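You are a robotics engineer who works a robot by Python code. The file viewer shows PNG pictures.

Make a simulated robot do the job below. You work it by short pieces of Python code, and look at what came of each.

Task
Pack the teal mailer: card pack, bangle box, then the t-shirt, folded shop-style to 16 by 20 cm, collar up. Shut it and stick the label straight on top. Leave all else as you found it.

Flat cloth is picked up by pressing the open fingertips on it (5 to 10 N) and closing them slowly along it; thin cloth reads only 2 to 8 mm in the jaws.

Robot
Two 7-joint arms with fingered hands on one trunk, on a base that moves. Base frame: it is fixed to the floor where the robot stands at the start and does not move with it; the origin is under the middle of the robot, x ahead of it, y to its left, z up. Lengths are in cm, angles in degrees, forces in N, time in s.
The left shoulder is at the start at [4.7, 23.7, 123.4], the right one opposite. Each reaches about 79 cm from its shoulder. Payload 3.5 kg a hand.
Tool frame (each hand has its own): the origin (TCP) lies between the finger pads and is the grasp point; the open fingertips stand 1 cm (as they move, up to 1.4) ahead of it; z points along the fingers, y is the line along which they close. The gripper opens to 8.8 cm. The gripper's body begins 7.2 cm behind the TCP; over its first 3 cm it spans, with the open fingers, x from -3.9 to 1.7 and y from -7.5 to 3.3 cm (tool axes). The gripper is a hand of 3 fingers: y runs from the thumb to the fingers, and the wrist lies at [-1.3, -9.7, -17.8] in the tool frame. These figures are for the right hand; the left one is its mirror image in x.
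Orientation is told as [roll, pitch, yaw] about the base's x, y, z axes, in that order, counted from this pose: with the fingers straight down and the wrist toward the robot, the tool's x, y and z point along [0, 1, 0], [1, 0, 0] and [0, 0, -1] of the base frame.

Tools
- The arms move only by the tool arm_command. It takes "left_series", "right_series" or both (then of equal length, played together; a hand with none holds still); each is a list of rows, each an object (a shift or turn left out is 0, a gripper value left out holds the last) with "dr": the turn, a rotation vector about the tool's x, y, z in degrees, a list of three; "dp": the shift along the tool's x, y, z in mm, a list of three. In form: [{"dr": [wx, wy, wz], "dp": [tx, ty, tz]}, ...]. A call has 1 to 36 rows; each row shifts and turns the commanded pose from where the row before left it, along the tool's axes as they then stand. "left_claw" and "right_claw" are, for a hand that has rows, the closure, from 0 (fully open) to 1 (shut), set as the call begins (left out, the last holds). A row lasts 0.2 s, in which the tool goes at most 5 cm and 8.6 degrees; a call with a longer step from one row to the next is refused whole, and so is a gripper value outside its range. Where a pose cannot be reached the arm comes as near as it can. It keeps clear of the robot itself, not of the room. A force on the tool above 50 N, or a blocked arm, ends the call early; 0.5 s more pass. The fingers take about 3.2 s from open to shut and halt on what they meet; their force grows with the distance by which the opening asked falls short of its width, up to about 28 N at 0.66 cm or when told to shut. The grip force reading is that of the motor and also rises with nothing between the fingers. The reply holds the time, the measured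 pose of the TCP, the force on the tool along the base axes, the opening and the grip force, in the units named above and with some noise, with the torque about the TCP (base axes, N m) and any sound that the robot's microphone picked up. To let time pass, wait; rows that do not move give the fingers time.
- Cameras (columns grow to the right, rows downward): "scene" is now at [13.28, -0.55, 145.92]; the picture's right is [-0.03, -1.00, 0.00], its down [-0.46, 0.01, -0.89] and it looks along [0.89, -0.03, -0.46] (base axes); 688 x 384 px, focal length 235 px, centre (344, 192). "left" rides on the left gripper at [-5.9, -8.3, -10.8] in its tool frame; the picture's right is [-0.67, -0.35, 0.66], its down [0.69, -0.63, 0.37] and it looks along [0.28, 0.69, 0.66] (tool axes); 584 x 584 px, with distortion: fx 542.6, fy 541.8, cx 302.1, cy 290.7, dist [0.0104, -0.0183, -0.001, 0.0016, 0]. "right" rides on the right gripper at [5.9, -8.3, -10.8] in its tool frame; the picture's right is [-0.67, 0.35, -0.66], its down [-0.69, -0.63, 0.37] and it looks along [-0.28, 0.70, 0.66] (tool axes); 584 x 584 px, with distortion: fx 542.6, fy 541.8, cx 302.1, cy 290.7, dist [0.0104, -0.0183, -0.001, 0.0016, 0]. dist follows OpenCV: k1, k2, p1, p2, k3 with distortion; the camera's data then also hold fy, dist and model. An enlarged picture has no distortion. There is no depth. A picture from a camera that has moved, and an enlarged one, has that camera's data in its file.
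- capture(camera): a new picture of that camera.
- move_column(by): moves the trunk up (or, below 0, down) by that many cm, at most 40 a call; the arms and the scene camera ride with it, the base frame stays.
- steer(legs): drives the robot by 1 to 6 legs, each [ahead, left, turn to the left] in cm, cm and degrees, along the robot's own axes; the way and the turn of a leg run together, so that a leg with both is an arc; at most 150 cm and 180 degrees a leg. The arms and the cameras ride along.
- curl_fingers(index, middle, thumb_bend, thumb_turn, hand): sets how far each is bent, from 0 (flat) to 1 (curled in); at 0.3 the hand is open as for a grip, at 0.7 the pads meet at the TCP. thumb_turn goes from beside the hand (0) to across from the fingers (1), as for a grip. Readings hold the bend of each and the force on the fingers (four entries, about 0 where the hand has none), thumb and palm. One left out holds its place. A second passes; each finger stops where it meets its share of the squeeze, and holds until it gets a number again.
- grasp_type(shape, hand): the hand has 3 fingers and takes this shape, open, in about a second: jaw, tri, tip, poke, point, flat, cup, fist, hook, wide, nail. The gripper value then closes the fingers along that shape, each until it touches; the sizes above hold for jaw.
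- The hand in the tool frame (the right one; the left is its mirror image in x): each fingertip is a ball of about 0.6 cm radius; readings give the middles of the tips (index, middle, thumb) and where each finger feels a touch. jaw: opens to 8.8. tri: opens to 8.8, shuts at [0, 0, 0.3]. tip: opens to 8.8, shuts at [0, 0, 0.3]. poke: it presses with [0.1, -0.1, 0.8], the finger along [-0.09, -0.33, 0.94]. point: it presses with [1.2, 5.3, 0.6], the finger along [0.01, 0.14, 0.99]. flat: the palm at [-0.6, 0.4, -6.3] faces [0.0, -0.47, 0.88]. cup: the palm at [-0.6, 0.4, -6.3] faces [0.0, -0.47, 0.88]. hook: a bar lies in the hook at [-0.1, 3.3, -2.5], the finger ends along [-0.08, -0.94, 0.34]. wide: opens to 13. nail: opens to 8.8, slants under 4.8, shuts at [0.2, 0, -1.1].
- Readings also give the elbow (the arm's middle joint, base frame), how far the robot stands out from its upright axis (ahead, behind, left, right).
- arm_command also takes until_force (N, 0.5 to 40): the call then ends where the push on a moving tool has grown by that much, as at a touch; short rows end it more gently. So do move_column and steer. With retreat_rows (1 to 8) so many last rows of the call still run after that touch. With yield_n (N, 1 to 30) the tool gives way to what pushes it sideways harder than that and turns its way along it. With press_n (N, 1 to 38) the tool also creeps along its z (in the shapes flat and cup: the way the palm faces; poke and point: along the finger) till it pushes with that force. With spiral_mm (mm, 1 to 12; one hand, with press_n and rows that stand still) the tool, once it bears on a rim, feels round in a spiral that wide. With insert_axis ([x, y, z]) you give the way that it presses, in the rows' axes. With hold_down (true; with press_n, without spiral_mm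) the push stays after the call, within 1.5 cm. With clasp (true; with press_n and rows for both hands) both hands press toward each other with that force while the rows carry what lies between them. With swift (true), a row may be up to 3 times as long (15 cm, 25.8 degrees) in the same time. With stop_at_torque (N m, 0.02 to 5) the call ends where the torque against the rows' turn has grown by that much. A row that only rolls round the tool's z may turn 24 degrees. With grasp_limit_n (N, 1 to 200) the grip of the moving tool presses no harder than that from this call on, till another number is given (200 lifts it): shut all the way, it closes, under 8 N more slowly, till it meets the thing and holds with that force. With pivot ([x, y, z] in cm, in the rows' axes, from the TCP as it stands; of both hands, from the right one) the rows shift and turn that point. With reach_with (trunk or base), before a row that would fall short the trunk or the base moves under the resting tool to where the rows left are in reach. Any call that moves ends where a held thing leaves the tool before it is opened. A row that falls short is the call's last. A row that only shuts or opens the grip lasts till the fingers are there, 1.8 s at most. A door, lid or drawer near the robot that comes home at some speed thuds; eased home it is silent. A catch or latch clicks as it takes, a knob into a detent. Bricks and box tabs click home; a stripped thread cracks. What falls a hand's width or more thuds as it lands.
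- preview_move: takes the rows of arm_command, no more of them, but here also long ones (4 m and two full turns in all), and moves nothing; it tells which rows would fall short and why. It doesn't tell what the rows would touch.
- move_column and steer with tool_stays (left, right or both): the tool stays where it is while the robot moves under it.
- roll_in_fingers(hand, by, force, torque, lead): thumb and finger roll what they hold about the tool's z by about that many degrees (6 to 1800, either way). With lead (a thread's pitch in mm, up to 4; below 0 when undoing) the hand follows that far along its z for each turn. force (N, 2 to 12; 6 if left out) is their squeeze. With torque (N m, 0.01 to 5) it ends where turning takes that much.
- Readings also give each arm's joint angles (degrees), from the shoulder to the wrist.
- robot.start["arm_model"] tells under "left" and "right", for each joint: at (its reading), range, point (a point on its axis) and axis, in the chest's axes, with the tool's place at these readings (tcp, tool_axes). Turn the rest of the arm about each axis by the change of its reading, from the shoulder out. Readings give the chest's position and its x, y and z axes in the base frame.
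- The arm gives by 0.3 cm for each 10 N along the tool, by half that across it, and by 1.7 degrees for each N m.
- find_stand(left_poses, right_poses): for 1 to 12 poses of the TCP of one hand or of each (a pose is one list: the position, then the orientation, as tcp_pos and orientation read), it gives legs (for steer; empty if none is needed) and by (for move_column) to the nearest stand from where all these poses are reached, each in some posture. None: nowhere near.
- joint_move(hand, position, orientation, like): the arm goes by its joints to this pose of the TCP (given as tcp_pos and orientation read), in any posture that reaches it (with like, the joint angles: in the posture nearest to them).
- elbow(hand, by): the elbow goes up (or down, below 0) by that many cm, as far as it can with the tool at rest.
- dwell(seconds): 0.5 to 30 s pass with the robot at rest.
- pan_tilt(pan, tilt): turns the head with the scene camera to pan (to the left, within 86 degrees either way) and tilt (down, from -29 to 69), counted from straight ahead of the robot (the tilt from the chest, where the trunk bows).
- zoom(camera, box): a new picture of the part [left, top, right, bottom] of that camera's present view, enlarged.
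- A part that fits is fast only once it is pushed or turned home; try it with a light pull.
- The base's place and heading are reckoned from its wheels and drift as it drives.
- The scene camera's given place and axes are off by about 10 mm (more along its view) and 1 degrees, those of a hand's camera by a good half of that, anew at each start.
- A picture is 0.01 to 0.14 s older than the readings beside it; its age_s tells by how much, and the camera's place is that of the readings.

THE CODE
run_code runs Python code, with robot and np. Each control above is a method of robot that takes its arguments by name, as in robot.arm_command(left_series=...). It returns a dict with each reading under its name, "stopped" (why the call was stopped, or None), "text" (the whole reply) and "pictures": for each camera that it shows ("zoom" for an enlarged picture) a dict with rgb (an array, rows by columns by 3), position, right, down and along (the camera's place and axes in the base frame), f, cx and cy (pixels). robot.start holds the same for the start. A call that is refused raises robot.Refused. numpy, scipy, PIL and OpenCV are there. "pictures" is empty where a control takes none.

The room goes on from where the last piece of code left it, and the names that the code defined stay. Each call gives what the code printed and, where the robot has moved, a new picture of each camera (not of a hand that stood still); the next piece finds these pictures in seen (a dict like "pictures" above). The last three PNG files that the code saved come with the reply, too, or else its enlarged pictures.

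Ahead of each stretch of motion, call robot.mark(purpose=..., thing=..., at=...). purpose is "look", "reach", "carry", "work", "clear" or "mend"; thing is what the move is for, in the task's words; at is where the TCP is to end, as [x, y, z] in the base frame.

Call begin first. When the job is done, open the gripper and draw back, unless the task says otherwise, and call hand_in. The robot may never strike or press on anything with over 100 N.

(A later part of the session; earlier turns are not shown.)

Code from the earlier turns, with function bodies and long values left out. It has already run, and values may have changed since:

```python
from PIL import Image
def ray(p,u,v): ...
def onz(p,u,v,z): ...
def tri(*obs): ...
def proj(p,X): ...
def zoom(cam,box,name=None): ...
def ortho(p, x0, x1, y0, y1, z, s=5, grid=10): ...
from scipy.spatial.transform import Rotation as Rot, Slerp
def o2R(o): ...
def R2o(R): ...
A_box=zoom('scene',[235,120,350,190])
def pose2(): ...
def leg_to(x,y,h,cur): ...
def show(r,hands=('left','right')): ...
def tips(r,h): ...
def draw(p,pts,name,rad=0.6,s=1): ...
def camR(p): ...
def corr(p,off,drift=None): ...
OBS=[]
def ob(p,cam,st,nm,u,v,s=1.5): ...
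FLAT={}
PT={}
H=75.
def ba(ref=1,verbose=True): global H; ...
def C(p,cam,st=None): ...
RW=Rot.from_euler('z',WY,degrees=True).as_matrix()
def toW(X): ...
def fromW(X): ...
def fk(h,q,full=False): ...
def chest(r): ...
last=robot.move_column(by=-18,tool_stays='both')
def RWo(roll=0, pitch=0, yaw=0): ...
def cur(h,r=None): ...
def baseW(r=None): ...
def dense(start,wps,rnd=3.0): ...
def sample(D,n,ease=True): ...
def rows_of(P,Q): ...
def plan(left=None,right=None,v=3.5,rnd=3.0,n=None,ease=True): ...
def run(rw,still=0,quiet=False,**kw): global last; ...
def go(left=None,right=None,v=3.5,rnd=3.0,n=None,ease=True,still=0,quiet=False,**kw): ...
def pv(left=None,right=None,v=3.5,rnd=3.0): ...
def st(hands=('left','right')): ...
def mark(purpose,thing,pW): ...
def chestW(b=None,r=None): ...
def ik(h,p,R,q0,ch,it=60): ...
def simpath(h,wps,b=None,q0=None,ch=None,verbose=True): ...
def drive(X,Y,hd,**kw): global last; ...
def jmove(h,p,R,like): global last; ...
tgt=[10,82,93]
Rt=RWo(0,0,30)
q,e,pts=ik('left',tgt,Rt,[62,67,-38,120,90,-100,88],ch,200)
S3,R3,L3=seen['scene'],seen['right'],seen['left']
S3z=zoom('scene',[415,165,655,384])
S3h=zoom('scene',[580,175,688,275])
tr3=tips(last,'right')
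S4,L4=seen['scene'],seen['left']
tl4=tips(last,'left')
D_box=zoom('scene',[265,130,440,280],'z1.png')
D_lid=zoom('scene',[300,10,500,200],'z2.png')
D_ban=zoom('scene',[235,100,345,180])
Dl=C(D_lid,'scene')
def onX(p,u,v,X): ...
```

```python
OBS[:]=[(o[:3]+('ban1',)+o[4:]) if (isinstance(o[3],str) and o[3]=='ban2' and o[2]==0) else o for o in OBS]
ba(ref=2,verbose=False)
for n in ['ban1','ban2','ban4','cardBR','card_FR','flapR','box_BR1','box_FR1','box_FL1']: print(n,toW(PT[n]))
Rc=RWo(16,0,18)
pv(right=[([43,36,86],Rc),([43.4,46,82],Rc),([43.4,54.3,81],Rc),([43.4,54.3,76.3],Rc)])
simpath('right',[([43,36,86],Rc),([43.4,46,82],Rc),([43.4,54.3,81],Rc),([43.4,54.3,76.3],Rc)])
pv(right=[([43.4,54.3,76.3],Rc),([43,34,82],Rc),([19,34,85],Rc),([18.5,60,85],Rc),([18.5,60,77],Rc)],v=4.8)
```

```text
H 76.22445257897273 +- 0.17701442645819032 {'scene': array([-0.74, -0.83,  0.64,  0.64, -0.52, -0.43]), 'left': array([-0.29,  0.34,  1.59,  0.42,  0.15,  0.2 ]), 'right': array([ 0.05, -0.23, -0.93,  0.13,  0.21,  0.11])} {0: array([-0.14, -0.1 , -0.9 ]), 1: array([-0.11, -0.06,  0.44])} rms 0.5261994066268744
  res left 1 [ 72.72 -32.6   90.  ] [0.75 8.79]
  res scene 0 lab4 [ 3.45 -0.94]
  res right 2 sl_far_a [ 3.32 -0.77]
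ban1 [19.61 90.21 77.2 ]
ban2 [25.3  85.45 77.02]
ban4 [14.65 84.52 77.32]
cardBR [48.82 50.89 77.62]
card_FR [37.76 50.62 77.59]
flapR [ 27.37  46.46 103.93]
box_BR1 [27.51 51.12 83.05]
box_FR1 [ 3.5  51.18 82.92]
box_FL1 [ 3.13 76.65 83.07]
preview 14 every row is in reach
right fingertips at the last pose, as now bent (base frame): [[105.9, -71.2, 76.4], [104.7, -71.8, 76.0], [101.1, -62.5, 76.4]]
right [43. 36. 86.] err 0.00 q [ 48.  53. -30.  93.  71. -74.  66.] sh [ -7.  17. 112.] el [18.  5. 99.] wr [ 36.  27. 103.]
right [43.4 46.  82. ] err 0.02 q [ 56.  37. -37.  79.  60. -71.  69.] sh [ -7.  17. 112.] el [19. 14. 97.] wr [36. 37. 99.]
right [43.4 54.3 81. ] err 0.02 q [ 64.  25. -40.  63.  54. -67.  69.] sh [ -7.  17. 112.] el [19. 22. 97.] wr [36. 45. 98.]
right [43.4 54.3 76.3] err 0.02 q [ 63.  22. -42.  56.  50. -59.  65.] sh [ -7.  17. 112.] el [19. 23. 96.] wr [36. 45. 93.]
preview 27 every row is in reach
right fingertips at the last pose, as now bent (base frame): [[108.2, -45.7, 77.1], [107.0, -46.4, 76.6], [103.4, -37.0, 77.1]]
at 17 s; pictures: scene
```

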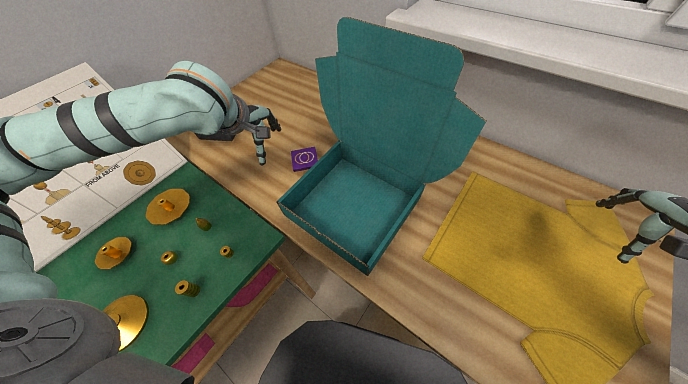

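```python
mark('reach','the card pack',[43.4,46,83])
last=robot.grasp_type(shape='wide',hand='right');print(last['right_fingertips'],last['right_width'],last['right_bend'])
go(right=[([42,34,87],Rc),([43.4,46,83],Rc)])
```

```text
[[0.49, 7.02, -1.2], [-0.89, 6.89, -0.97], [0.0, -6.99, -1.23]] 12.95 [0.14, 0.17, 0.0, 1.0]
t 21.1 stopped None base [-23.11  36.14  21.9 ] chest [-20.54  37.   111.86]
  ! ["right joints allow a turn about the tool's z of: [90.0, -80.0]"]
  right [43.35 45.97 83.17] [16.1  0.2 18. ] F [ 1.12 -0.65 -1.7 ] w 12.99 g 0.0 ff [0.0, 0.1, 0.0, 0.0, 0.0, 0.1] 
     q [56.8, 38.7, -37.2, 81.1, 61.4, -73.4, 70.9] el [19.57 13.41 97.2 ]
at 21 s; pictures: scene, right
```

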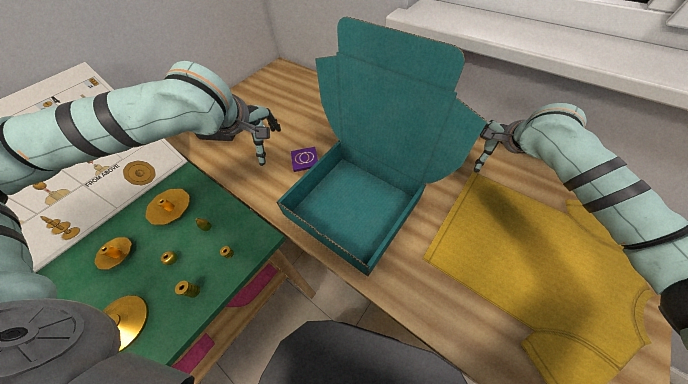

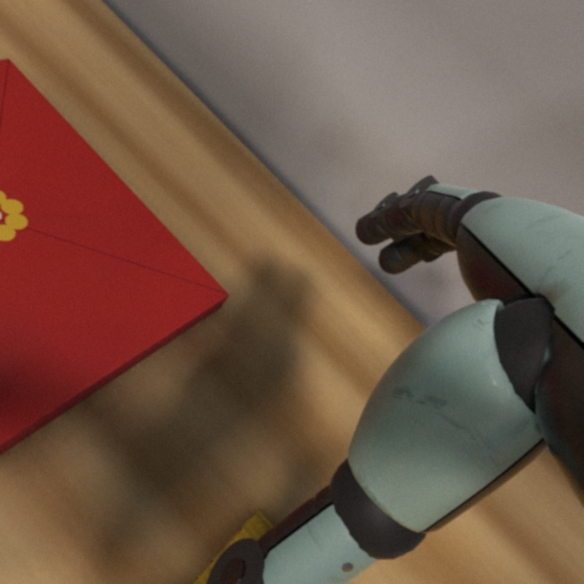

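```python
R5=seen['right'];Rr=C(R5,'right')
for z in (77.3,77.55): print([toW(onz(Rr,u,v,z)) for u,v in [(8,60),(227,295),(0,441)]],toW(onz(Rr,260,511,76.4)))
print(proj(Rr,tips(last,'right')))
tp=np.array(last['right_fingertips'])
for Rk in (RWo(16,0,18),RWo(14,1,18)):
    print(tp@Rk.T+[43.3,54.3,76.1])
ob(R5,'right',2,'cardBR',227,295,2);ob(R5,'right',2,'hem_far',260,511,3)
ob(R5,'right',2,tips(last,'right')[0],372,229,1.5);ob(R5,'right',2,tips(last,'right')[1],395,257,1.5)
ba(ref=2,verbose=False);print(toW(PT['cardBR']),toW(PT['card_FR']))
z=zoom('scene',[440,90,600,190],'z1.png')
```

```text
[array([48.5 , 66.74, 77.3 ]), array([48.69, 51.09, 77.3 ]), array([38.24, 51.06, 77.3 ])] [43.66 43.6  76.4 ]
[array([48.3 , 66.46, 77.55]), array([48.5 , 51.03, 77.55]), array([38.19, 50.99, 77.55])] [43.66 43.6  76.4 ]
[[371.96 229.7 ]
 [394.98 257.57]
 [195.5  678.26]]
[[49.93 56.6  77.39]
 [50.42 55.34 76.9 ]
 [36.66 51.74 77.36]]
[[49.94 56.65 77.26]
 [50.42 55.37 76.82]
 [36.66 51.79 77.5 ]]
H 76.22275789084904 +- 0.16115616069587105 {'scene': array([-0.74, -0.84,  0.65,  0.62, -0.52, -0.42]), 'left': array([-0.29,  0.33,  1.58,  0.4 ,  0.16,  0.21]), 'right': array([ 0.07, -0.22, -0.9 ,  0.14,  0.18,  0.14])} {0: array([-0.14, -0.09, -0.87]), 1: array([-0.12, -0.05,  0.46])} rms 0.5279832559339339
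  res left 1 [ 72.72 -32.6   90.  ] [0.7  8.64]
  res scene 0 lab4 [ 3.47 -0.94]
  res right 2 sl_far_a [ 3.12 -0.82]
  res scene 2 lid_TR [-0.65  3.12]
[48.55 51.   77.55] [37.7 50.6 77.6]
at 21 s; pictures: z1.png
```

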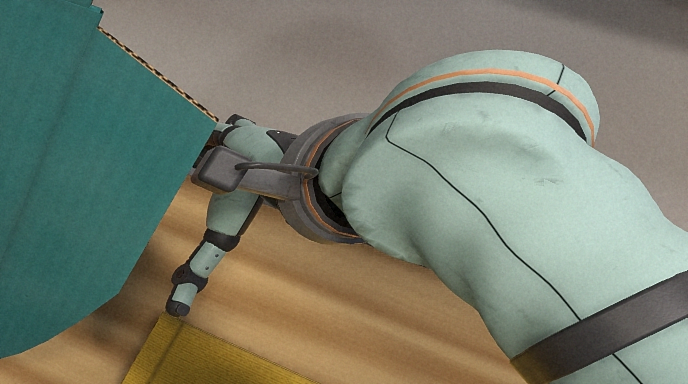

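```python
Rc=RWo(14,-0.5,18)
mark('reach','the card pack',[43.05,54.7,76.5])
go(right=[([43.05,54.7,80.5],Rc),([43.05,54.7,76.5],Rc)],v=2.0,rnd=1.5,until_force=7)
print(toW(tips(last,'right')))
```

```text
t 26.6 stopped None base [-23.11  36.14  21.9 ] chest [-20.54  37.05 111.86]
  ! ["right joints allow a turn about the tool's z of: [50.0, -60.0]"]
  right [43.01 54.71 76.47] [14.1 -0.5 18. ] F [ 0.67 -0.29 -1.2 ] w 12.99 g 0.0 ff [0.1, 0.0, 0.0, 0.0, 0.1, 0.1] 
     q [62.9, 21.8, -43.3, 58.4, 48.0, -61.7, 68.8] el [18.5  22.83 96.1 ]
[[49.62 57.05 77.81]
 [50.11 55.78 77.37]
 [36.35 52.19 77.68]]
at 27 s; pictures: scene, right
```

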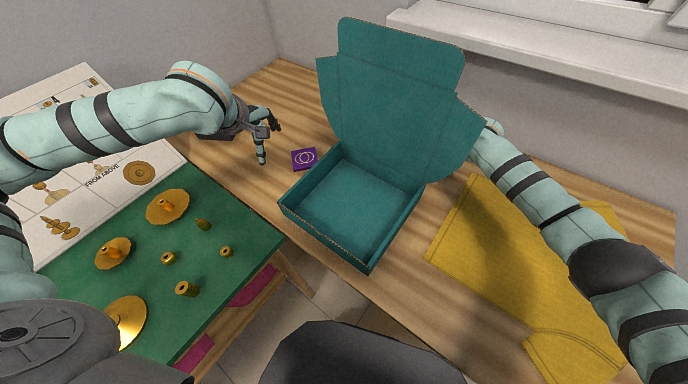

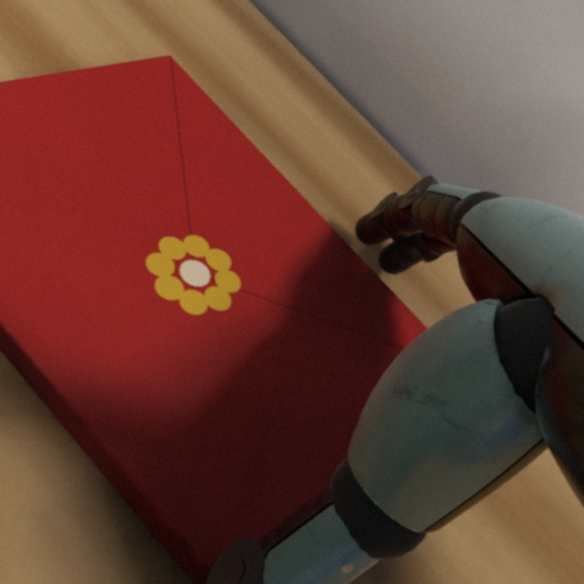

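```python
R6=seen['right'];Rr=C(R6,'right')
X,e=tri((C(R5,'right'),8,60),(Rr,171,56));print(toW(X),e)
print('near edge top',[toW(onz(Rr,u,v,X[2])) for u,v in [(0,318),(200,535)]],'bottom',[toW(onz(Rr,u,v,H)) for u,v in [(0,350),(190,575)]],'far',toW(onz(Rr,425,327,X[2])))
z=zoom('right',[100,400,284,584],'z1.png')
```

```text
[48.59 66.85 77.23] [0.04012978790677956, 0.040129787906818565]
near edge top [array([37.87, 60.29, 77.23]), array([38.23, 53.85, 77.23])] bottom [array([37.78, 60.01, 76.22]), array([37.91, 53.31, 76.22])] far [48.76 53.25 77.23]
at 27 s; pictures: z1.png
```

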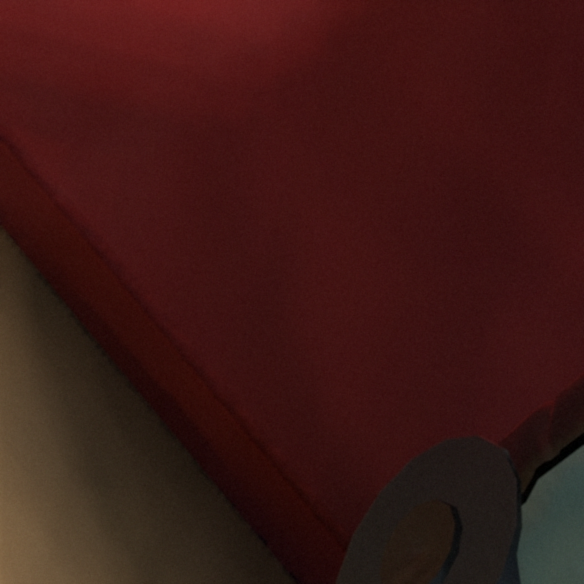

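```python
zz=C(z,'right')
for Hh in (75.9,76.2):
    b=[toW(onz(zz,u,v,Hh)) for u,v in [(0,228),(295,584)]];print(Hh,b,[onX(zz,u,v,bb[0]) for (u,v),bb in zip([(0,135),(340,535)],b)])
Rc=RWo(8,-0.7,18)
mark('reach','the card pack',[43.2,54.7,75.6])
go(right=[([43.2,54.7,76.0],Rc),([43.2,54.7,75.2],Rc)],v=0.5,rnd=0.2,until_force=5)
print(toW(tips(last,'right')))
```

```text
75.9 [array([37.91, 56.37, 75.9 ]), array([37.94, 53.07, 75.9 ])] [array([37.91, 56.76, 77.04]), array([37.94, 53.25, 77.13])]
76.2 [array([37.81, 56.34, 76.2 ]), array([37.84, 53.12, 76.2 ])] [array([37.81, 56.72, 77.31]), array([37.84, 53.29, 77.4 ])]
t 29.0 stopped stopped in row 9 (right hand): the force on the tool changed by as much as was asked; the commanded pose now lies on the row's line, as far along as the tool got base [-23.11  36.14  21.9 ] chest [-20.58  37.05 111.86]
  ! ['right_touch: [-, -, [-0.27, -5.65, -1.68]]', "right joints allow a turn about the tool's z of: [40.0, -50.0]", "stopped in row 9 (right hand): the force on the tool changed by as much as was asked; the commanded pose now lies on the row's line, as far along as the tool got"]
  right [43.25 54.72 75.71] [ 7.8 -0.6 18.2] F [ 1.55 -1.22  2.4 ] w 12.99 g 0.0 ff [0.0, 0.1, 0.0, 0.1, 1.8, 0.0] 
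     q [65.0, 19.3, -45.2, 54.3, 45.1, -64.6, 69.2] el [18.43 24.56 96.6 ]
[[49.8  57.22 77.04]
 [50.31 55.91 76.75]
 [36.54 52.31 76.94]]
at 29 s; pictures: scene, right
```

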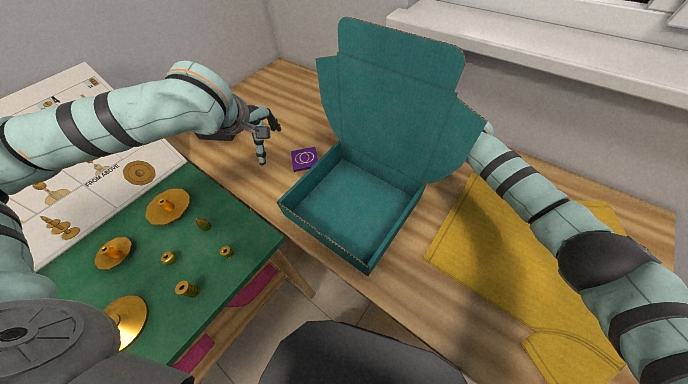

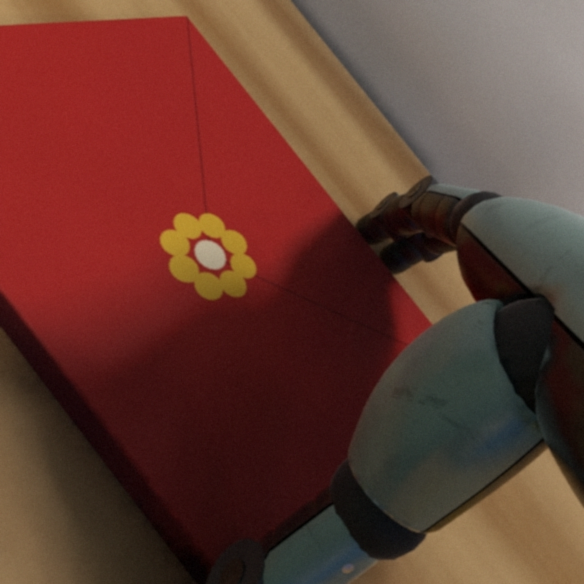

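```python
Z0=dict(dp=[0,0,0],dr=[0,0,0])
mark('reach','the card pack',[43.2,54.7,76.2])
run({'right':[Z0]*6},right_claw=0.45,grasp_limit_n=16,press_n=3)
print(last['right_fingertips'],toW(tips(last,'right')),last['right_bend'])
```

```text
t 32.4 stopped None base [-23.11  36.14  21.9 ] chest [-20.61  37.03 111.86]
  ! ['left_mean force: [1.02, -0.82, 0.06]', 'right_mean force: [-1.19, -2.24, 6.83]', 'right_touch: [[0.52, 5.17, 0.08], [-0.82, 4.74, 0.35], [0.11, -6.31, 0.11]]', "right joints allow a turn about the tool's z of: [50.0, -60.0]"]
  right [43.18 54.57 77.27] [ 8.  -0.2 18.3] F [ 1.43 -1.4   3.9 ] w 9.99 g 15.7 ff [5.2, 8.0, 0.0, 0.0, 17.7, 0.1] 
     q [65.3, 20.5, -44.0, 57.2, 47.1, -68.0, 69.7] el [18.77 24.11 96.9 ]
[[0.5, 5.45, -0.22], [-0.9, 5.09, 0.34], [0.27, -6.06, -0.24]] [[48.2  56.72 77.58]
 [48.28 55.37 76.83]
 [37.35 52.89 77.52]] [0.28, 0.29, 0.01, 0.96]
at 32 s; pictures: scene, right
```

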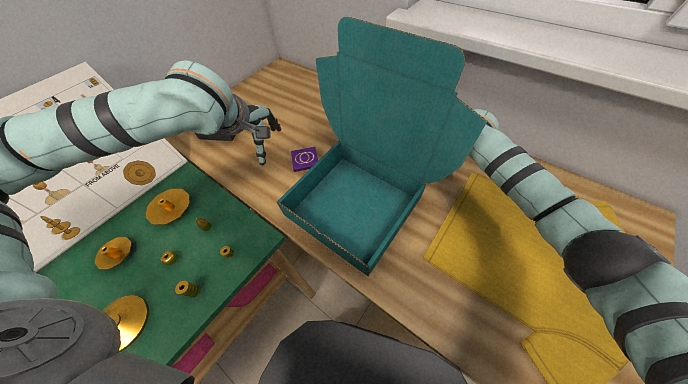

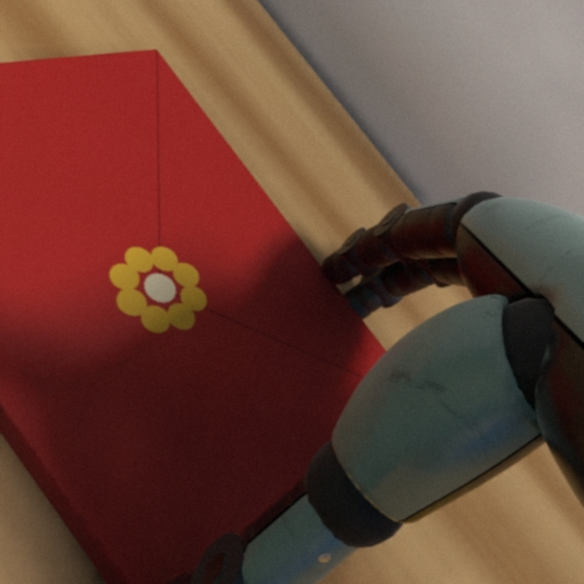

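```python
R7=seen['right'];Rr=C(R7,'right')
for zt in (77.0,77.3): print(zt,'corner',toW(onz(Rr,157,50,zt)),'far edge',toW(onz(Rr,385,349,zt)),'near',[toW(onz(Rr,u,v,zt)) for u,v in [(0,404),(135,584)]])
z=zoom('right',[0,380,300,584]);a=np.clip(z['rgb'].astype(float)*2.2,0,255).astype(np.uint8);Image.fromarray(a).save('z1.png')
z2=zoom('right',[290,210,430,350]);z2b=dict(C(z2,'right'));z2b['rgb']=np.clip(z2['rgb'].astype(float)*1.8,0,255).astype(np.uint8);draw(z2b,tips(last,'right'),'z2.png')
print(proj(C(z,'right'),tips(last,'right')))
```

```text
77.0 corner [48.24 67.08 77.  ] far edge [48.08 53.41 77.  ] near [array([37.07, 58.54, 77.  ]), array([37.1 , 53.82, 77.  ])]
77.3 corner [47.88 66.82 77.3 ] far edge [47.73 53.48 77.3 ] near [array([36.98, 58.48, 77.3 ]), array([37.01, 53.87, 77.3 ])]
[[659.98 -53.31]
 [682.15  22.68]
 [351.57 612.68]]
at 32 s; pictures: z1.png, z2.png
```

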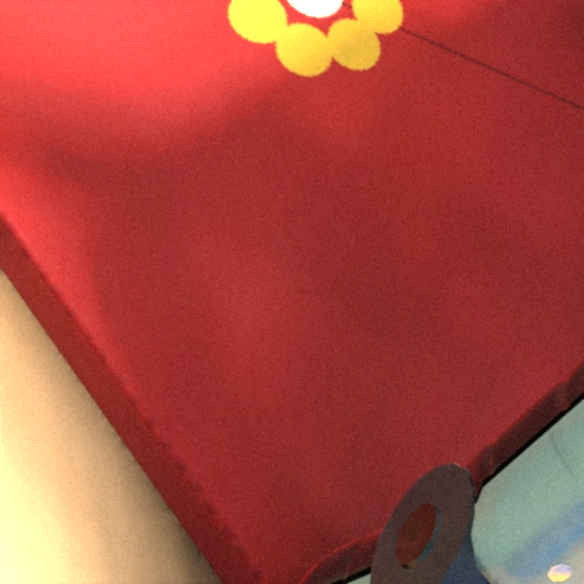

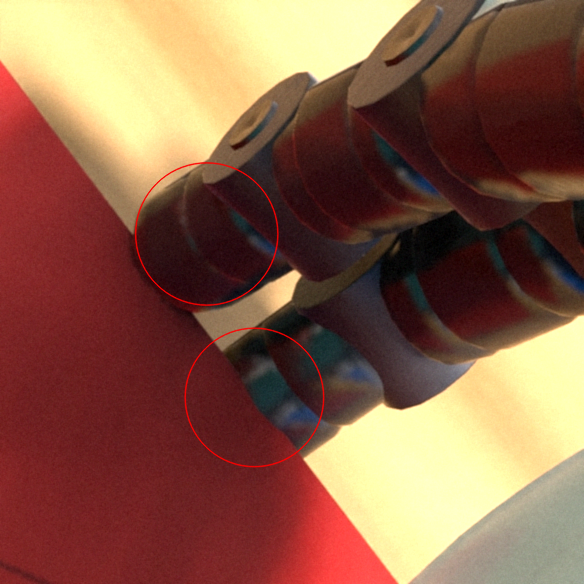

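```python
def Rz(a): return Rot.from_euler('z',a,degrees=True).as_matrix()
p,R=cur('right');c0=np.array([42.4,59.0,p[2]]);c1=np.array([43.2,55.0,p[2]])
w=[(c0+(c1-c0)*f+Rz(24*f)@(p-c0),Rz(24*f)@R) for f in (0.33,0.66,1)]
pv(right=w,v=1.2)
mark('mend','the card pack',w[-1][0])
go(right=w,v=1.3,rnd=0.5)
print(last['right_fingertips'],toW(tips(last,'right')),last['right_bend'])
```

```text
preview 12 every row is in reach
right fingertips at the last pose, as now bent (base frame): [[105.0, -73.1, 77.5], [103.8, -73.8, 76.8], [96.1, -65.8, 77.4]]
t 35.0 stopped None base [-23.11  36.14  21.9 ] chest [-20.63  37.05 111.86]
  ! ['right_touch: [[0.46, 5.28, 0.35], [-0.93, 4.9, 0.3], [0.47, -6.19, 0.14]]', "right joints allow a turn about the tool's z of: [70.0, -20.0]"]
  right [45.77 51.33 77.4 ] [ 7.7 -0.5 42. ] F [-0.99  1.65  5.6 ] w 9.73 g 15.8 ff [6.4, 10.1, 0.0, 0.1, 17.0, 0.0] 
     q [66.7, 25.4, -41.5, 48.2, 71.1, -56.3, 22.6] el [20.02 22.13 98.5 ]
[[0.49, 5.14, -0.14], [-1.16, 5.22, 0.31], [0.91, -5.79, -0.25]] [[49.28 55.11 77.65]
 [50.39 54.   76.98]
 [40.88 48.1  77.72]] [0.31, 0.29, 0.13, 0.93]
at 35 s; pictures: scene, right
```

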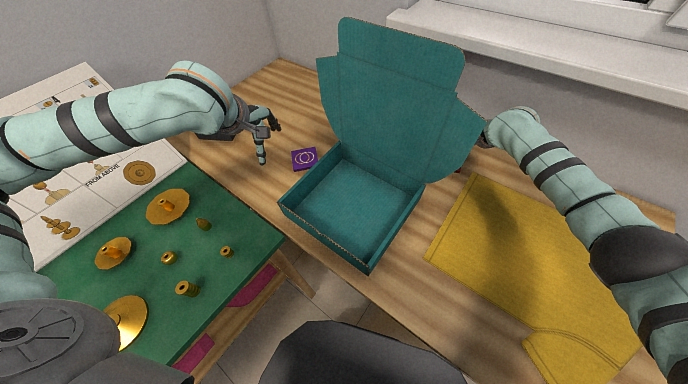

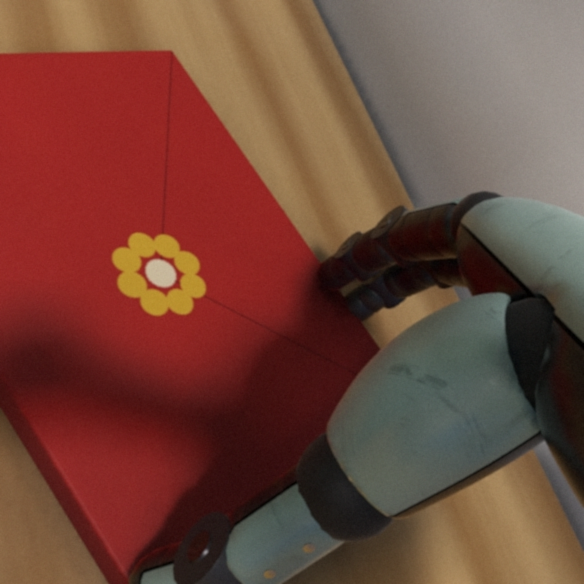

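```python
R8=seen['right'];Rr=C(R8,'right')
a=toW(onz(Rr,172,51,77.3));b=toW(onz(Rr,378,347,77.3));n1=toW(onz(Rr,0,378,77.3));n2=toW(onz(Rr,128,578,77.3));fl=toW(onz(Rr,160,273,77.3))
d=(a-b)/np.linalg.norm(a-b);yawc=np.degrees(np.arctan2(-d[0],d[1]));nn=np.array([d[1],-d[0],0])
print(a,b,n1,n2,fl,yawc,(a-n1)@nn,(a-n2)@nn,(a-fl)@nn,(a-fl)@d)
cc=a-d*7.9-nn*5.45;print(cc)
g=cc-d*1.6;Rc=RWo(0,0,yawc)
simpath('right',[([g[0],g[1],79],Rc),([g[0],g[1],76.2],Rc)])
mark('mend','the card pack',[g[0],g[1],78.5])
p,R=cur('right')
run({'right':[dict(dp=[0,0,-3],dr=[0,0,0])]*5},right_claw=0.0,quiet=True)
go(right=[([g[0],g[1],78.3],Rc)],v=1.6)
print(last['right_fingertips'],toW(tips(last,'right')),last['right_bend'])
```

```text
[45.86 64.74 77.3 ] [50.24 52.32 77.3 ] [38.59 53.02 77.3 ] [40.3  48.38 77.3 ] [42.9  55.45 77.3 ] 19.424581818430028 10.750902108888194 10.682223965122299 5.879843726490004 7.774175277786784
[43.35 55.47 77.3 ]
right [43.88 53.97 79.  ] err 0.03 q [ 69.  20. -47.  55.  48. -74.  69.] sh [ -6.  17. 112.] el [19. 26. 99.] wr [35. 50. 97.]
right [43.88 53.97 76.2 ] err 0.03 q [ 69.  18. -48.  50.  46. -68.  68.] sh [ -6.  17. 112.] el [19. 26. 98.] wr [35. 50. 94.]
t 38.5 stopped None base [-23.11  36.14  21.9 ] chest [-20.54  37.07 111.86]
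  ! ["right joints allow a turn about the tool's z of: [40.0, -60.0]"]
  right [43.87 53.97 78.4 ] [-0.1 -0.1 19.7] F [ 0.65 -1.2  -1.1 ] w 12.99 g 0.1 ff [0.0, 0.1, 0.0, 0.0, 0.1, 0.0] 
     q [68.7, 19.8, -46.4, 55.3, 47.3, -74.1, 69.2] el [19.13 25.27 98.3 ]
[[0.43, 7.18, -1.27], [-0.85, 7.11, -1.07], [0.01, -7.09, -1.31]] [[50.49 56.8  79.68]
 [50.85 55.57 79.48]
 [37.19 51.59 79.7 ]] [0.13, 0.15, 0.0, 1.0]
at 39 s; pictures: scene, right
```

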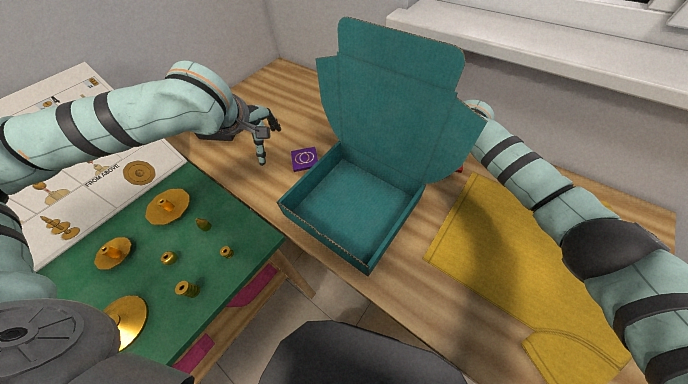

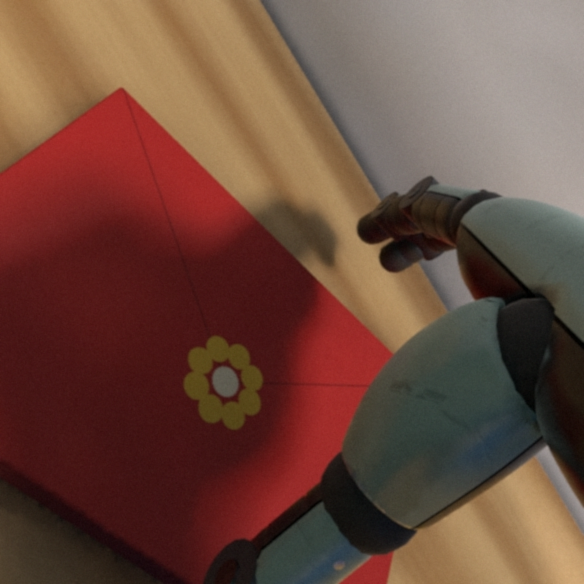

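```python
R9=seen['right'];Rr=C(R9,'right')
a=toW(onz(Rr,122,88,77.3));b=toW(onz(Rr,391,352,77.3));n1=toW(onz(Rr,0,460,77.3));n2=toW(onz(Rr,190,584,77.3));fl=toW(onz(Rr,225,382,77.3));e=toW(onz(Rr,388,575,77.3))
d=(a-b)/np.linalg.norm(a-b);yawc=np.degrees(np.arctan2(-d[0],d[1]));nn=np.array([d[1],-d[0],0])
print(a,b,n1,n2,fl,yawc,(a-n1)@nn,(a-n2)@nn,(a-fl)@nn,(a-fl)@d,(a-e)@d)
cc=a-d*7.8-nn*5.4;print(cc,(cur('right')[0]-cc)@nn,(cur('right')[0]-cc)@d)
z=zoom('scene',[440,80,540,190],'z1.png')
```

```text
[45.56 64.67 77.3 ] [50.63 52.22 77.3 ] [37.15 56.68 77.3 ] [39.09 51.86 77.3 ] [43.01 55.2  77.3 ] 22.135431600798523 10.803543776192823 10.81680807469177 5.935605420588304 7.8067033017288665 15.69158304159433
[43.5  55.41 77.3 ] -0.19481510246007366 -1.4688525945420088
at 39 s; pictures: z1.png
```

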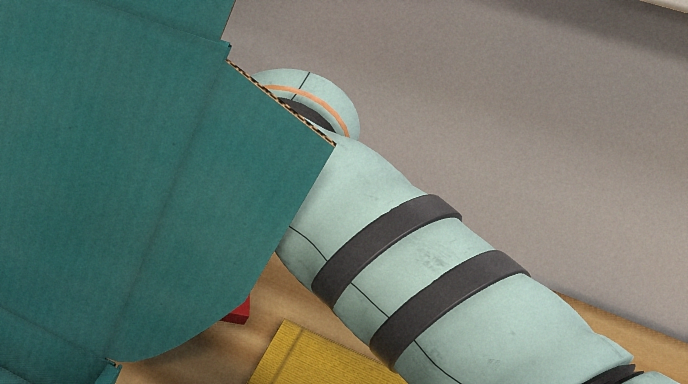

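```python
g=cc-d*1.3;Rc=RWo(0,0,22.1)
mark('reach','the card pack',[g[0],g[1],76.3])
go(right=[([g[0],g[1],76.3],Rc)],v=0.8,quiet=True)
run({'right':[Z0]*6},right_claw=0.35,grasp_limit_n=18)
print(last['right_fingertips'],toW(tips(last,'right')),last['right_bend'])
```

```text
t 41.6 stopped None base [-23.11  36.14  21.9 ] chest [-20.61  37.04 111.86]
  ! ['left_mean force: [1.07, -0.6, -0.2]', 'right_mean force: [-0.16, -1.45, 2.22]', 'right_touch: [[0.52, 5.43, -0.7], [-0.88, 5.74, 0.16], [0.06, -5.44, -0.79]]', "right joints allow a turn about the tool's z of: [40.0, -50.0]"]
  right [44.01 54.25 76.41] [-0.2 -0.5 21.6] F [ 1.48 -1.    3.3 ] w 10.66 g 11.3 ff [8.3, 4.5, 0.1, 0.1, 10.8, 0.1] 
     q [68.5, 18.2, -47.5, 50.8, 45.6, -68.1, 65.2] el [18.71 25.93 98.  ]
[[0.54, 5.99, -0.32], [-0.88, 5.97, -0.09], [-0.02, -5.96, -0.38]] [[49.38 56.95 76.78]
 [49.88 55.63 76.56]
 [38.47 52.03 76.74]] [0.24, 0.24, 0.0, 1.0]
at 42 s; pictures: scene, right
```

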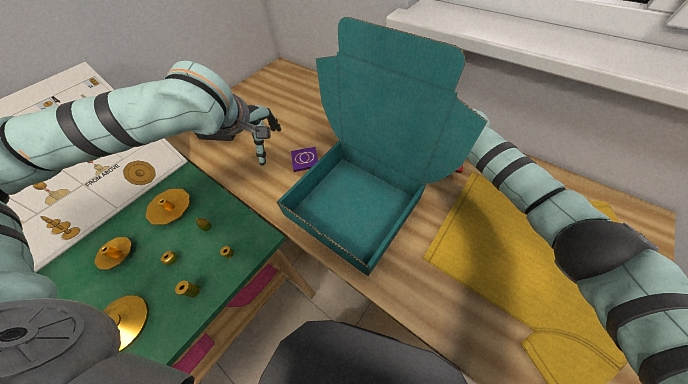

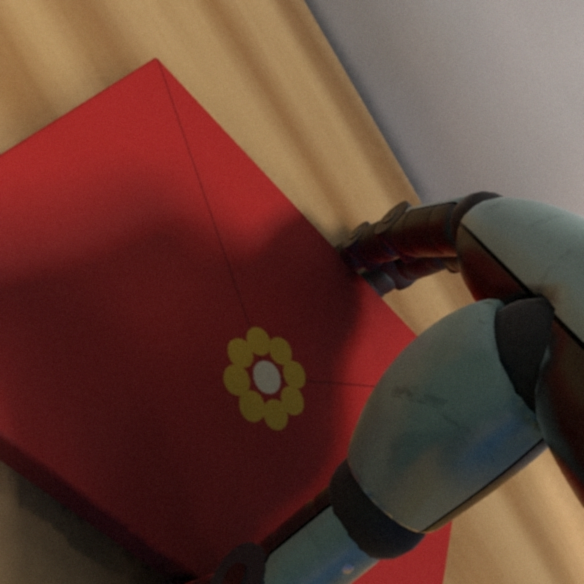

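```python
p,R=cur('right');Rc=RWo(0,0,22)
R10=seen['right']
mark('carry','the card pack',[18.4,62.7,76.9])
go(right=[([p[0],p[1],78.6],Rc),([44,50,79.5],Rc)],v=1.0,rnd=1.0)
print(last['right_fingertips'])
pv(right=[([43,37,82],Rc),([31,35,85.5],RWo(0,0,15)),([18.4,38,86],RWo(0,0,10)),([18.4,62.7,86],RWo(0,0,0)),([18.4,62.7,77],RWo(0,0,0))])
simpath('right',[([43,37,82],Rc),([31,35,85.5],RWo(0,0,15)),([18.4,38,86],RWo(0,0,10)),([18.4,62.7,86],RWo(0,0,0)),([18.4,62.7,77],RWo(0,0,0))])
```

```text
t 43.9 stopped None base [-23.11  36.14  21.9 ] chest [-20.53  37.05 111.87]
  ! ['right_touch: [[0.54, 5.33, -0.58], [-0.84, 5.41, 0.0], [-0.02, -5.48, -0.87]]', "right joints allow a turn about the tool's z of: [60.0, -70.0]"]
  right [44.02 49.97 79.3 ] [ 0.4  0.7 22. ] F [ 1.01 -0.74 -2.3 ] w 10.32 g 17.8 ff [12.8, 6.2, 0.0, 0.0, 18.9, 0.1] 
     q [65.0, 27.7, -45.7, 65.7, 52.7, -76.5, 67.0] el [20.04 20.71 98.  ]
[[0.44, 5.73, -0.18], [-0.93, 5.68, -0.01], [0.05, -5.96, -0.35]]
preview 22 every row is in reach
right fingertips at the last pose, as now bent (base frame): [[109.4, -46.7, 77.2], [108.0, -46.9, 77.0], [107.4, -35.3, 77.3]]
right [43. 37. 82.] err 0.02 q [ 52.  49. -39.  91.  61. -80.  67.] sh [ -7.  17. 112.] el [19.  8. 98.] wr [ 34.  32. 100.]
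right [31.  35.  85.5] err 0.03 q [  44.   56.  -38.  123.   66. -106.  100.] sh [ -7.  17. 112.] el [17.  3. 98.] wr [ 22.  31. 103.]
right [18.4 38.  86. ] err 0.03 q [  49.   46.  -53.  141.   84. -148.  149.] sh [ -7.  17. 112.] el [18.  9. 96.] wr [  9.  35. 104.]
right [18.4 62.7 86. ] err 0.02 q [  74.    4.  -60.   85.   79. -145.  154.] sh [ -6.  18. 112.] el [15. 34. 99.] wr [  9.  61. 104.]
right [18.4 62.7 77. ] err 0.03 q [  70.    3.  -70.   77.   63. -123.  145.] sh [ -6.  17. 112.] el [14. 33. 96.] wr [ 9. 61. 95.]
at 44 s; pictures: scene, right
```

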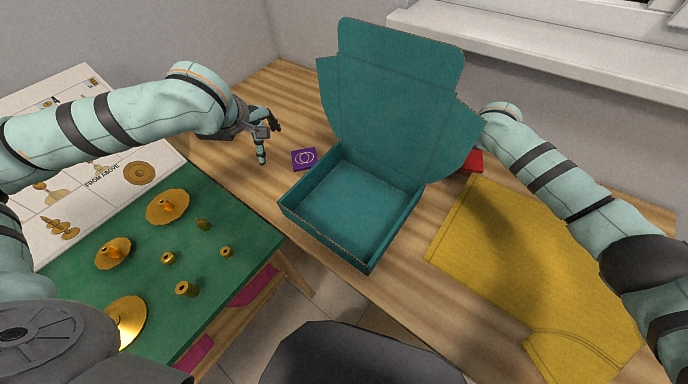

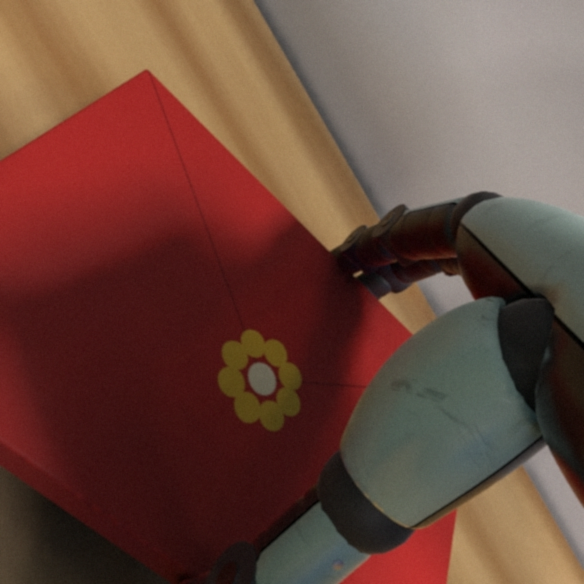

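```python
RL=RWo(0,0,-41)
wl=[([16,88,88],RWo(0,0,-20)),([18,87,83.5],RL)]
wr=[([43,37,82],Rc),([31,35,85.5],RWo(0,0,15)),([18.2,38,86],RWo(0,0,10)),([18.2,60,86],RWo(0,0,0)),([18.2,62.7,84.5],RWo(0,0,0))]
pv(left=wl,right=wr)
simpath('left',wl+[([19.9,85,76.9],RL),([18,85,86],RL),([8.5,64,86],RWo(0,0,-90)),([8.5,64,77],RWo(0,0,-90))])
go(left=wl,right=wr,v=3.0)
```

```text
preview 20 every row is in reach
left fingertips at the last pose, as now bent (base frame): [[129.2, -41.5, 83.4], [130.3, -42.3, 83.3], [135.0, -33.5, 83.5]]
right fingertips at the last pose, as now bent (base frame): [[109.4, -46.5, 84.7], [108.0, -46.7, 84.5], [107.3, -35.1, 84.9]]
left [16. 88. 88.] err 0.01 q [ 44.  70. -29.  91. 108. -70.  -2.] sh [-25.  61. 112.] el [-21.  90. 104.] wr [  7.  93. 106.]
left [18.  87.  83.5] err 0.03 q [ 49.  59. -30.  75. 118. -81. -29.] sh [-25.  61. 112.] el [-17.  88. 101.] wr [ 11.  94. 101.]
left [19.9 85.  76.9] err 0.03 q [ 48.  51. -32.  68. 112. -75. -35.] sh [-25.  61. 112.] el [-14.  86.  98.] wr [13. 92. 95.]
left [18. 85. 86.] err 0.01 q [ 50.  61. -31.  82. 118. -81. -23.] sh [-25.  61. 112.] el [-17.  89. 102.] wr [ 12.  92. 104.]
left [ 8.5 64.  86. ] err 0.01 q [ 50.  56. -40. 113. 128. -94. -28.] sh [-25.  61. 112.] el [-15.  87. 100.] wr [ 10.  74. 104.]
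left [ 8.5 64.  77. ] err 0.01 q [ 41.  49. -42. 105. 117. -91. -38.] sh [-25.  61. 111.] el [-17.  85.  95.] wr [10. 74. 95.]
t 49.0 stopped None base [-23.11  36.14  21.9 ] chest [-20.55  37.14 111.88]
  ! ['right_touch: [[0.51, 5.39, -0.64], [-0.9, 5.39, -0.14], [0.04, -5.48, -0.61]]', "left joints allow a turn about the tool's z of: [70.0, -140.0]", "right joints allow a turn about the tool's z of: [10.0, -180.0]"]
  left [18.02 87.04 83.51] [ -0.3  -0.1 -41.1] F [0.75 0.3  0.5 ] w 8.81 g 0.1 ff [0.1, 0.1, 0.0, 0.0, 0.0, 0.1] 
     q [48.5, 59.4, -29.8, 75.5, 119.0, -81.5, -28.9] el [-16.87  88.19 101.2 ]
  right [18.08 62.59 84.46] [-0.4 -0.1  0.2] F [ 1.68 -1.03 -1.7 ] w 10.4 g 18.0 ff [12.3, 5.9, 0.0, 0.0, 18.0, 0.0] 
     q [84.0, 8.1, -73.1, 85.1, 85.0, -131.9, 157.3] el [ 17.24  33.8  103.3 ]
at 49 s; pictures: scene, right, left
```

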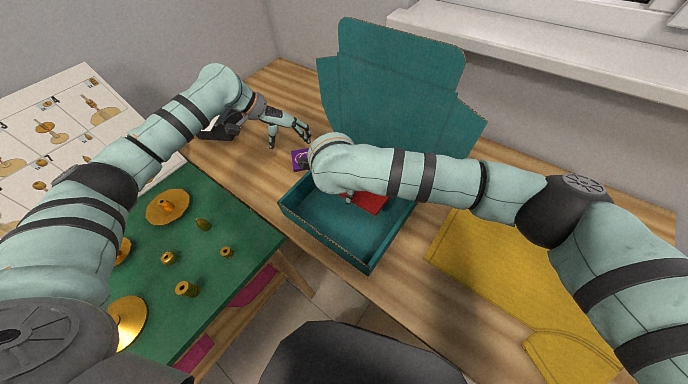

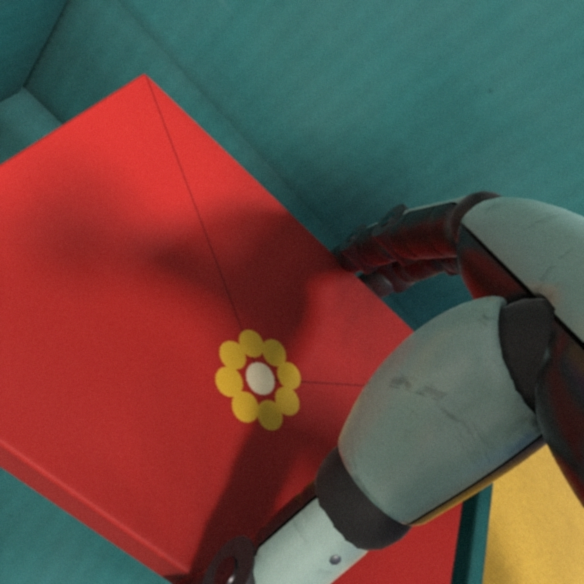

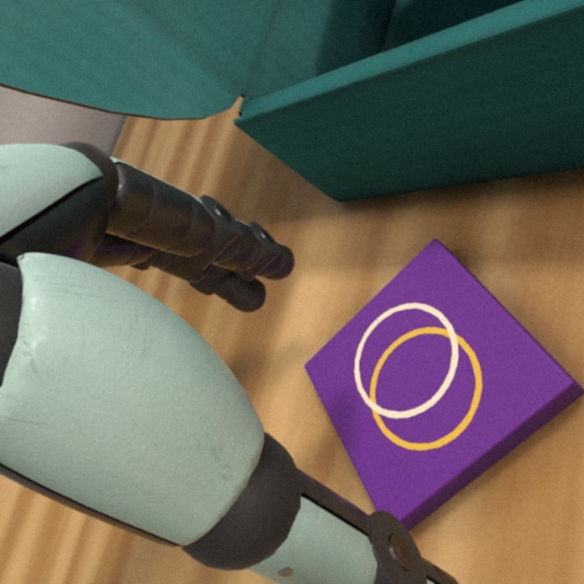

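```python
R11,L11=seen['right'],seen['left'];Rr=C(R11,'right');Ll=C(L11,'left')
print('inBL',toW(onz(Rr,24,87,76.4)),'card',toW(onz(Rr,146,74,85.35)),toW(onz(Rr,412,328,85.35)),toW(onz(Rr,0,437,85.35)))
print('bangle',[toW(onz(Ll,u,v,77.3)) for u,v in [(435,238),(305,366),(578,384)]],toW(onz(Ll,341,201,76.1)))
print(toW(tri((Ll,305,366),(C(L4,'left'),445,221))[0]),toW(tri((Ll,435,238),(C(L4,'left'),556,259))[0]),toW(tri((Ll,578,384),(C(L4,'left'),480,387))[0]))
Rc=RWo(0,0,0)
go(right=[([18.5,62.7,78.2],Rc)],v=2.0,quiet=True)
go(right=[([18.5,62.7,76.6],Rc)],v=0.4,until_force=5,ease=False)
```

```text
inBL [26.49 75.97 76.4 ] card [22.11 71.54 85.35] [23.31 59.72 85.35] [12.41 67.85 85.35]
bangle [array([20.19, 79.66, 77.3 ]), array([24.96, 85.28, 77.3 ]), array([14.44, 84.54, 77.3 ])] [26.87 76.66 76.1 ]
[25.01 85.29 77.31] [20.16 79.73 77.46] [14.54 84.53 77.28]
t 52.5 stopped stopped in row 5 (right hand): the force on the tool changed by as much as was asked; the commanded pose now lies on the row's line, as far along as the tool got base [-23.11  36.14  21.9 ] chest [-20.57  37.14 111.88]
  ! ['right_touch: [[0.53, 5.41, -0.6], [-0.86, 5.36, -0.15], [-0.04, -5.33, -0.68]]', "right joints allow a turn about the tool's z of: [30.0, -90.0]", "stopped in row 5 (right hand): the force on the tool changed by as much as was asked; the commanded pose now lies on the row's line, as far along as the tool got"]
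  right [18.5  62.69 76.83] [ 0.2 -0.3 -0.2] F [ 1.63 -0.62  0.4 ] w 10.4 g 17.7 ff [12.1, 6.9, 0.0, 0.0, 18.5, 0.0] 
     q [77.2, 5.0, -78.2, 77.0, 70.0, -118.4, 150.1] el [15.4  33.64 99.4 ]
at 53 s; pictures: scene, right
```

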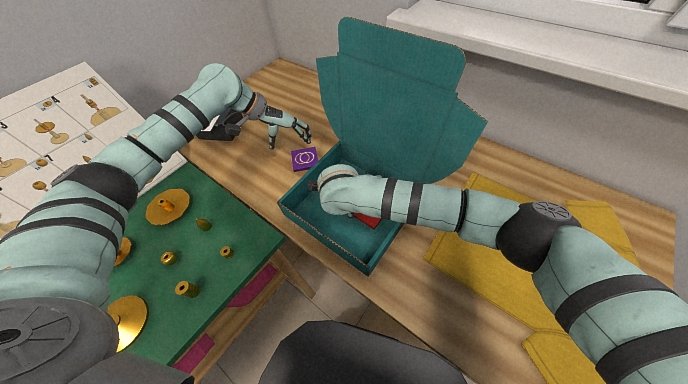

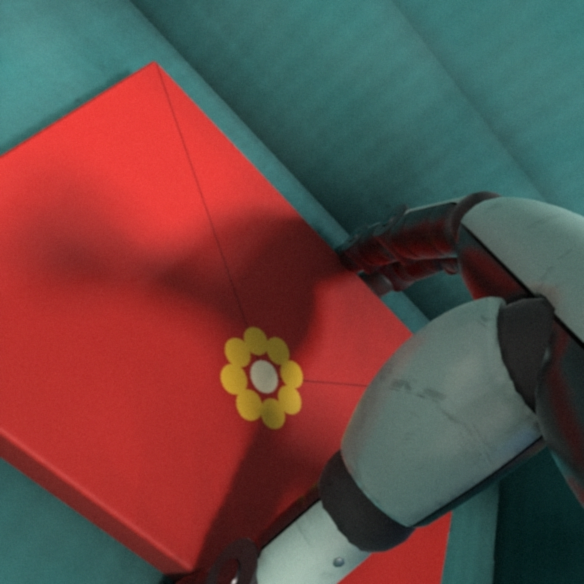

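```python
mark('clear','the card pack',[20,30,88])
run({'right':[Z0]*2},right_claw=0.08,quiet=True);print(last['right_width'])
RL=RWo(0,0,-40.4)
go(right=[([18.4,62.7,84.5],Rc),([19,52,87.5],RWo(0,0,10)),([26,30,88],RWo(0,0,30))],v=3.0,rnd=2.0)
mark('reach','the bangle box',[19.75,84.92,77.25])
go(left=[([19.75,84.92,80],RL),([19.75,84.92,77.25],RL)],v=1.5,rnd=1.0)
```

```text
12.03
t 57.6 stopped None base [-23.11  36.14  21.9 ] chest [-20.55  36.94 111.88]
  ! ["right joints allow a turn about the tool's z of: [50.0, -300.0]"]
  right [26.02 29.91 87.98] [-0.  -0.2 29.8] F [ 0.77 -1.01 -0.2 ] w 11.91 g 0.1 ff [0.0, 0.0, 0.1, 0.1, 0.1, 0.1] 
     q [48.4, 82.6, -48.6, 138.3, 66.6, -79.0, 90.7] el [ 14.55  -4.48 109.6 ]
t 59.3 stopped None base [-23.11  36.14  21.9 ] chest [-20.55  36.93 111.88]
  ! ["left joints allow a turn about the tool's z of: [50.0, -190.0]"]
  left [19.77 84.86 77.23] [  0.   -0.2 -40.5] F [ 0.57  0.53 -0.8 ] w 8.81 g 0.0 ff [0.1, 0.1, 0.1, 0.1, 0.0, 0.0] 
     q [46.9, 51.5, -31.5, 69.8, 111.5, -75.1, -34.1] el [-15.12  86.14  97.8 ]
at 59 s; pictures: scene, right, left
```

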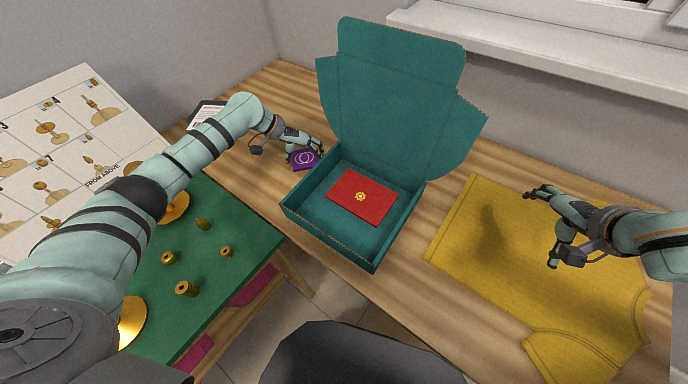

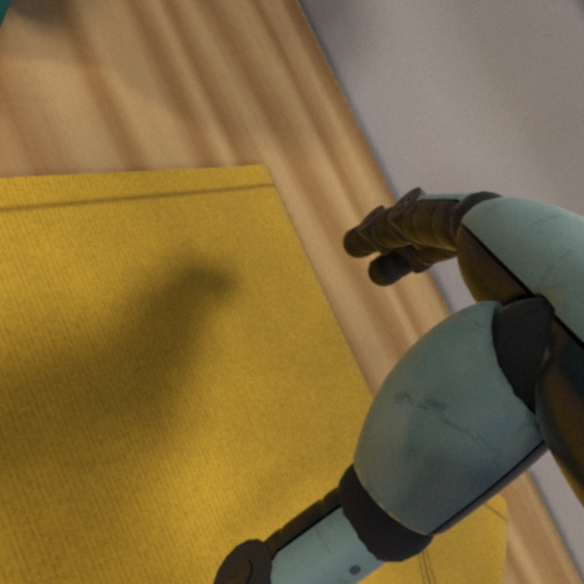

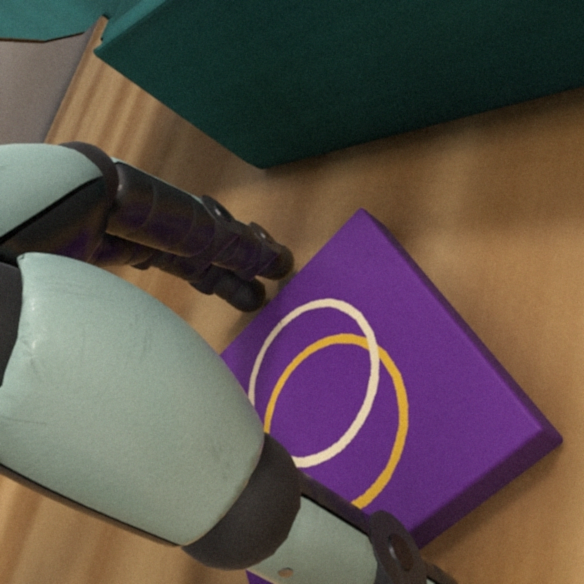

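```python
L12=seen['left'];Ll=C(L12,'left');print('BL0',toW(onz(Ll,262,168,76.1)),toW(onz(Ll,584,87,76.1)),'bangle',[toW(onz(Ll,u,v,77.3)) for u,v in [(361,208),(553,424)]])
E_box=zoom('scene',[265,130,440,280],'z1.png');E_lid=zoom('scene',[300,10,500,200],'z2.png')
```

```text
BL0 [26.95 76.76 76.1 ] [15.44 76.39 76.1 ] bangle [array([20.16, 79.76, 77.3 ]), array([14.41, 84.46, 77.3 ])]
at 59 s; pictures: z1.png, z2.png
```

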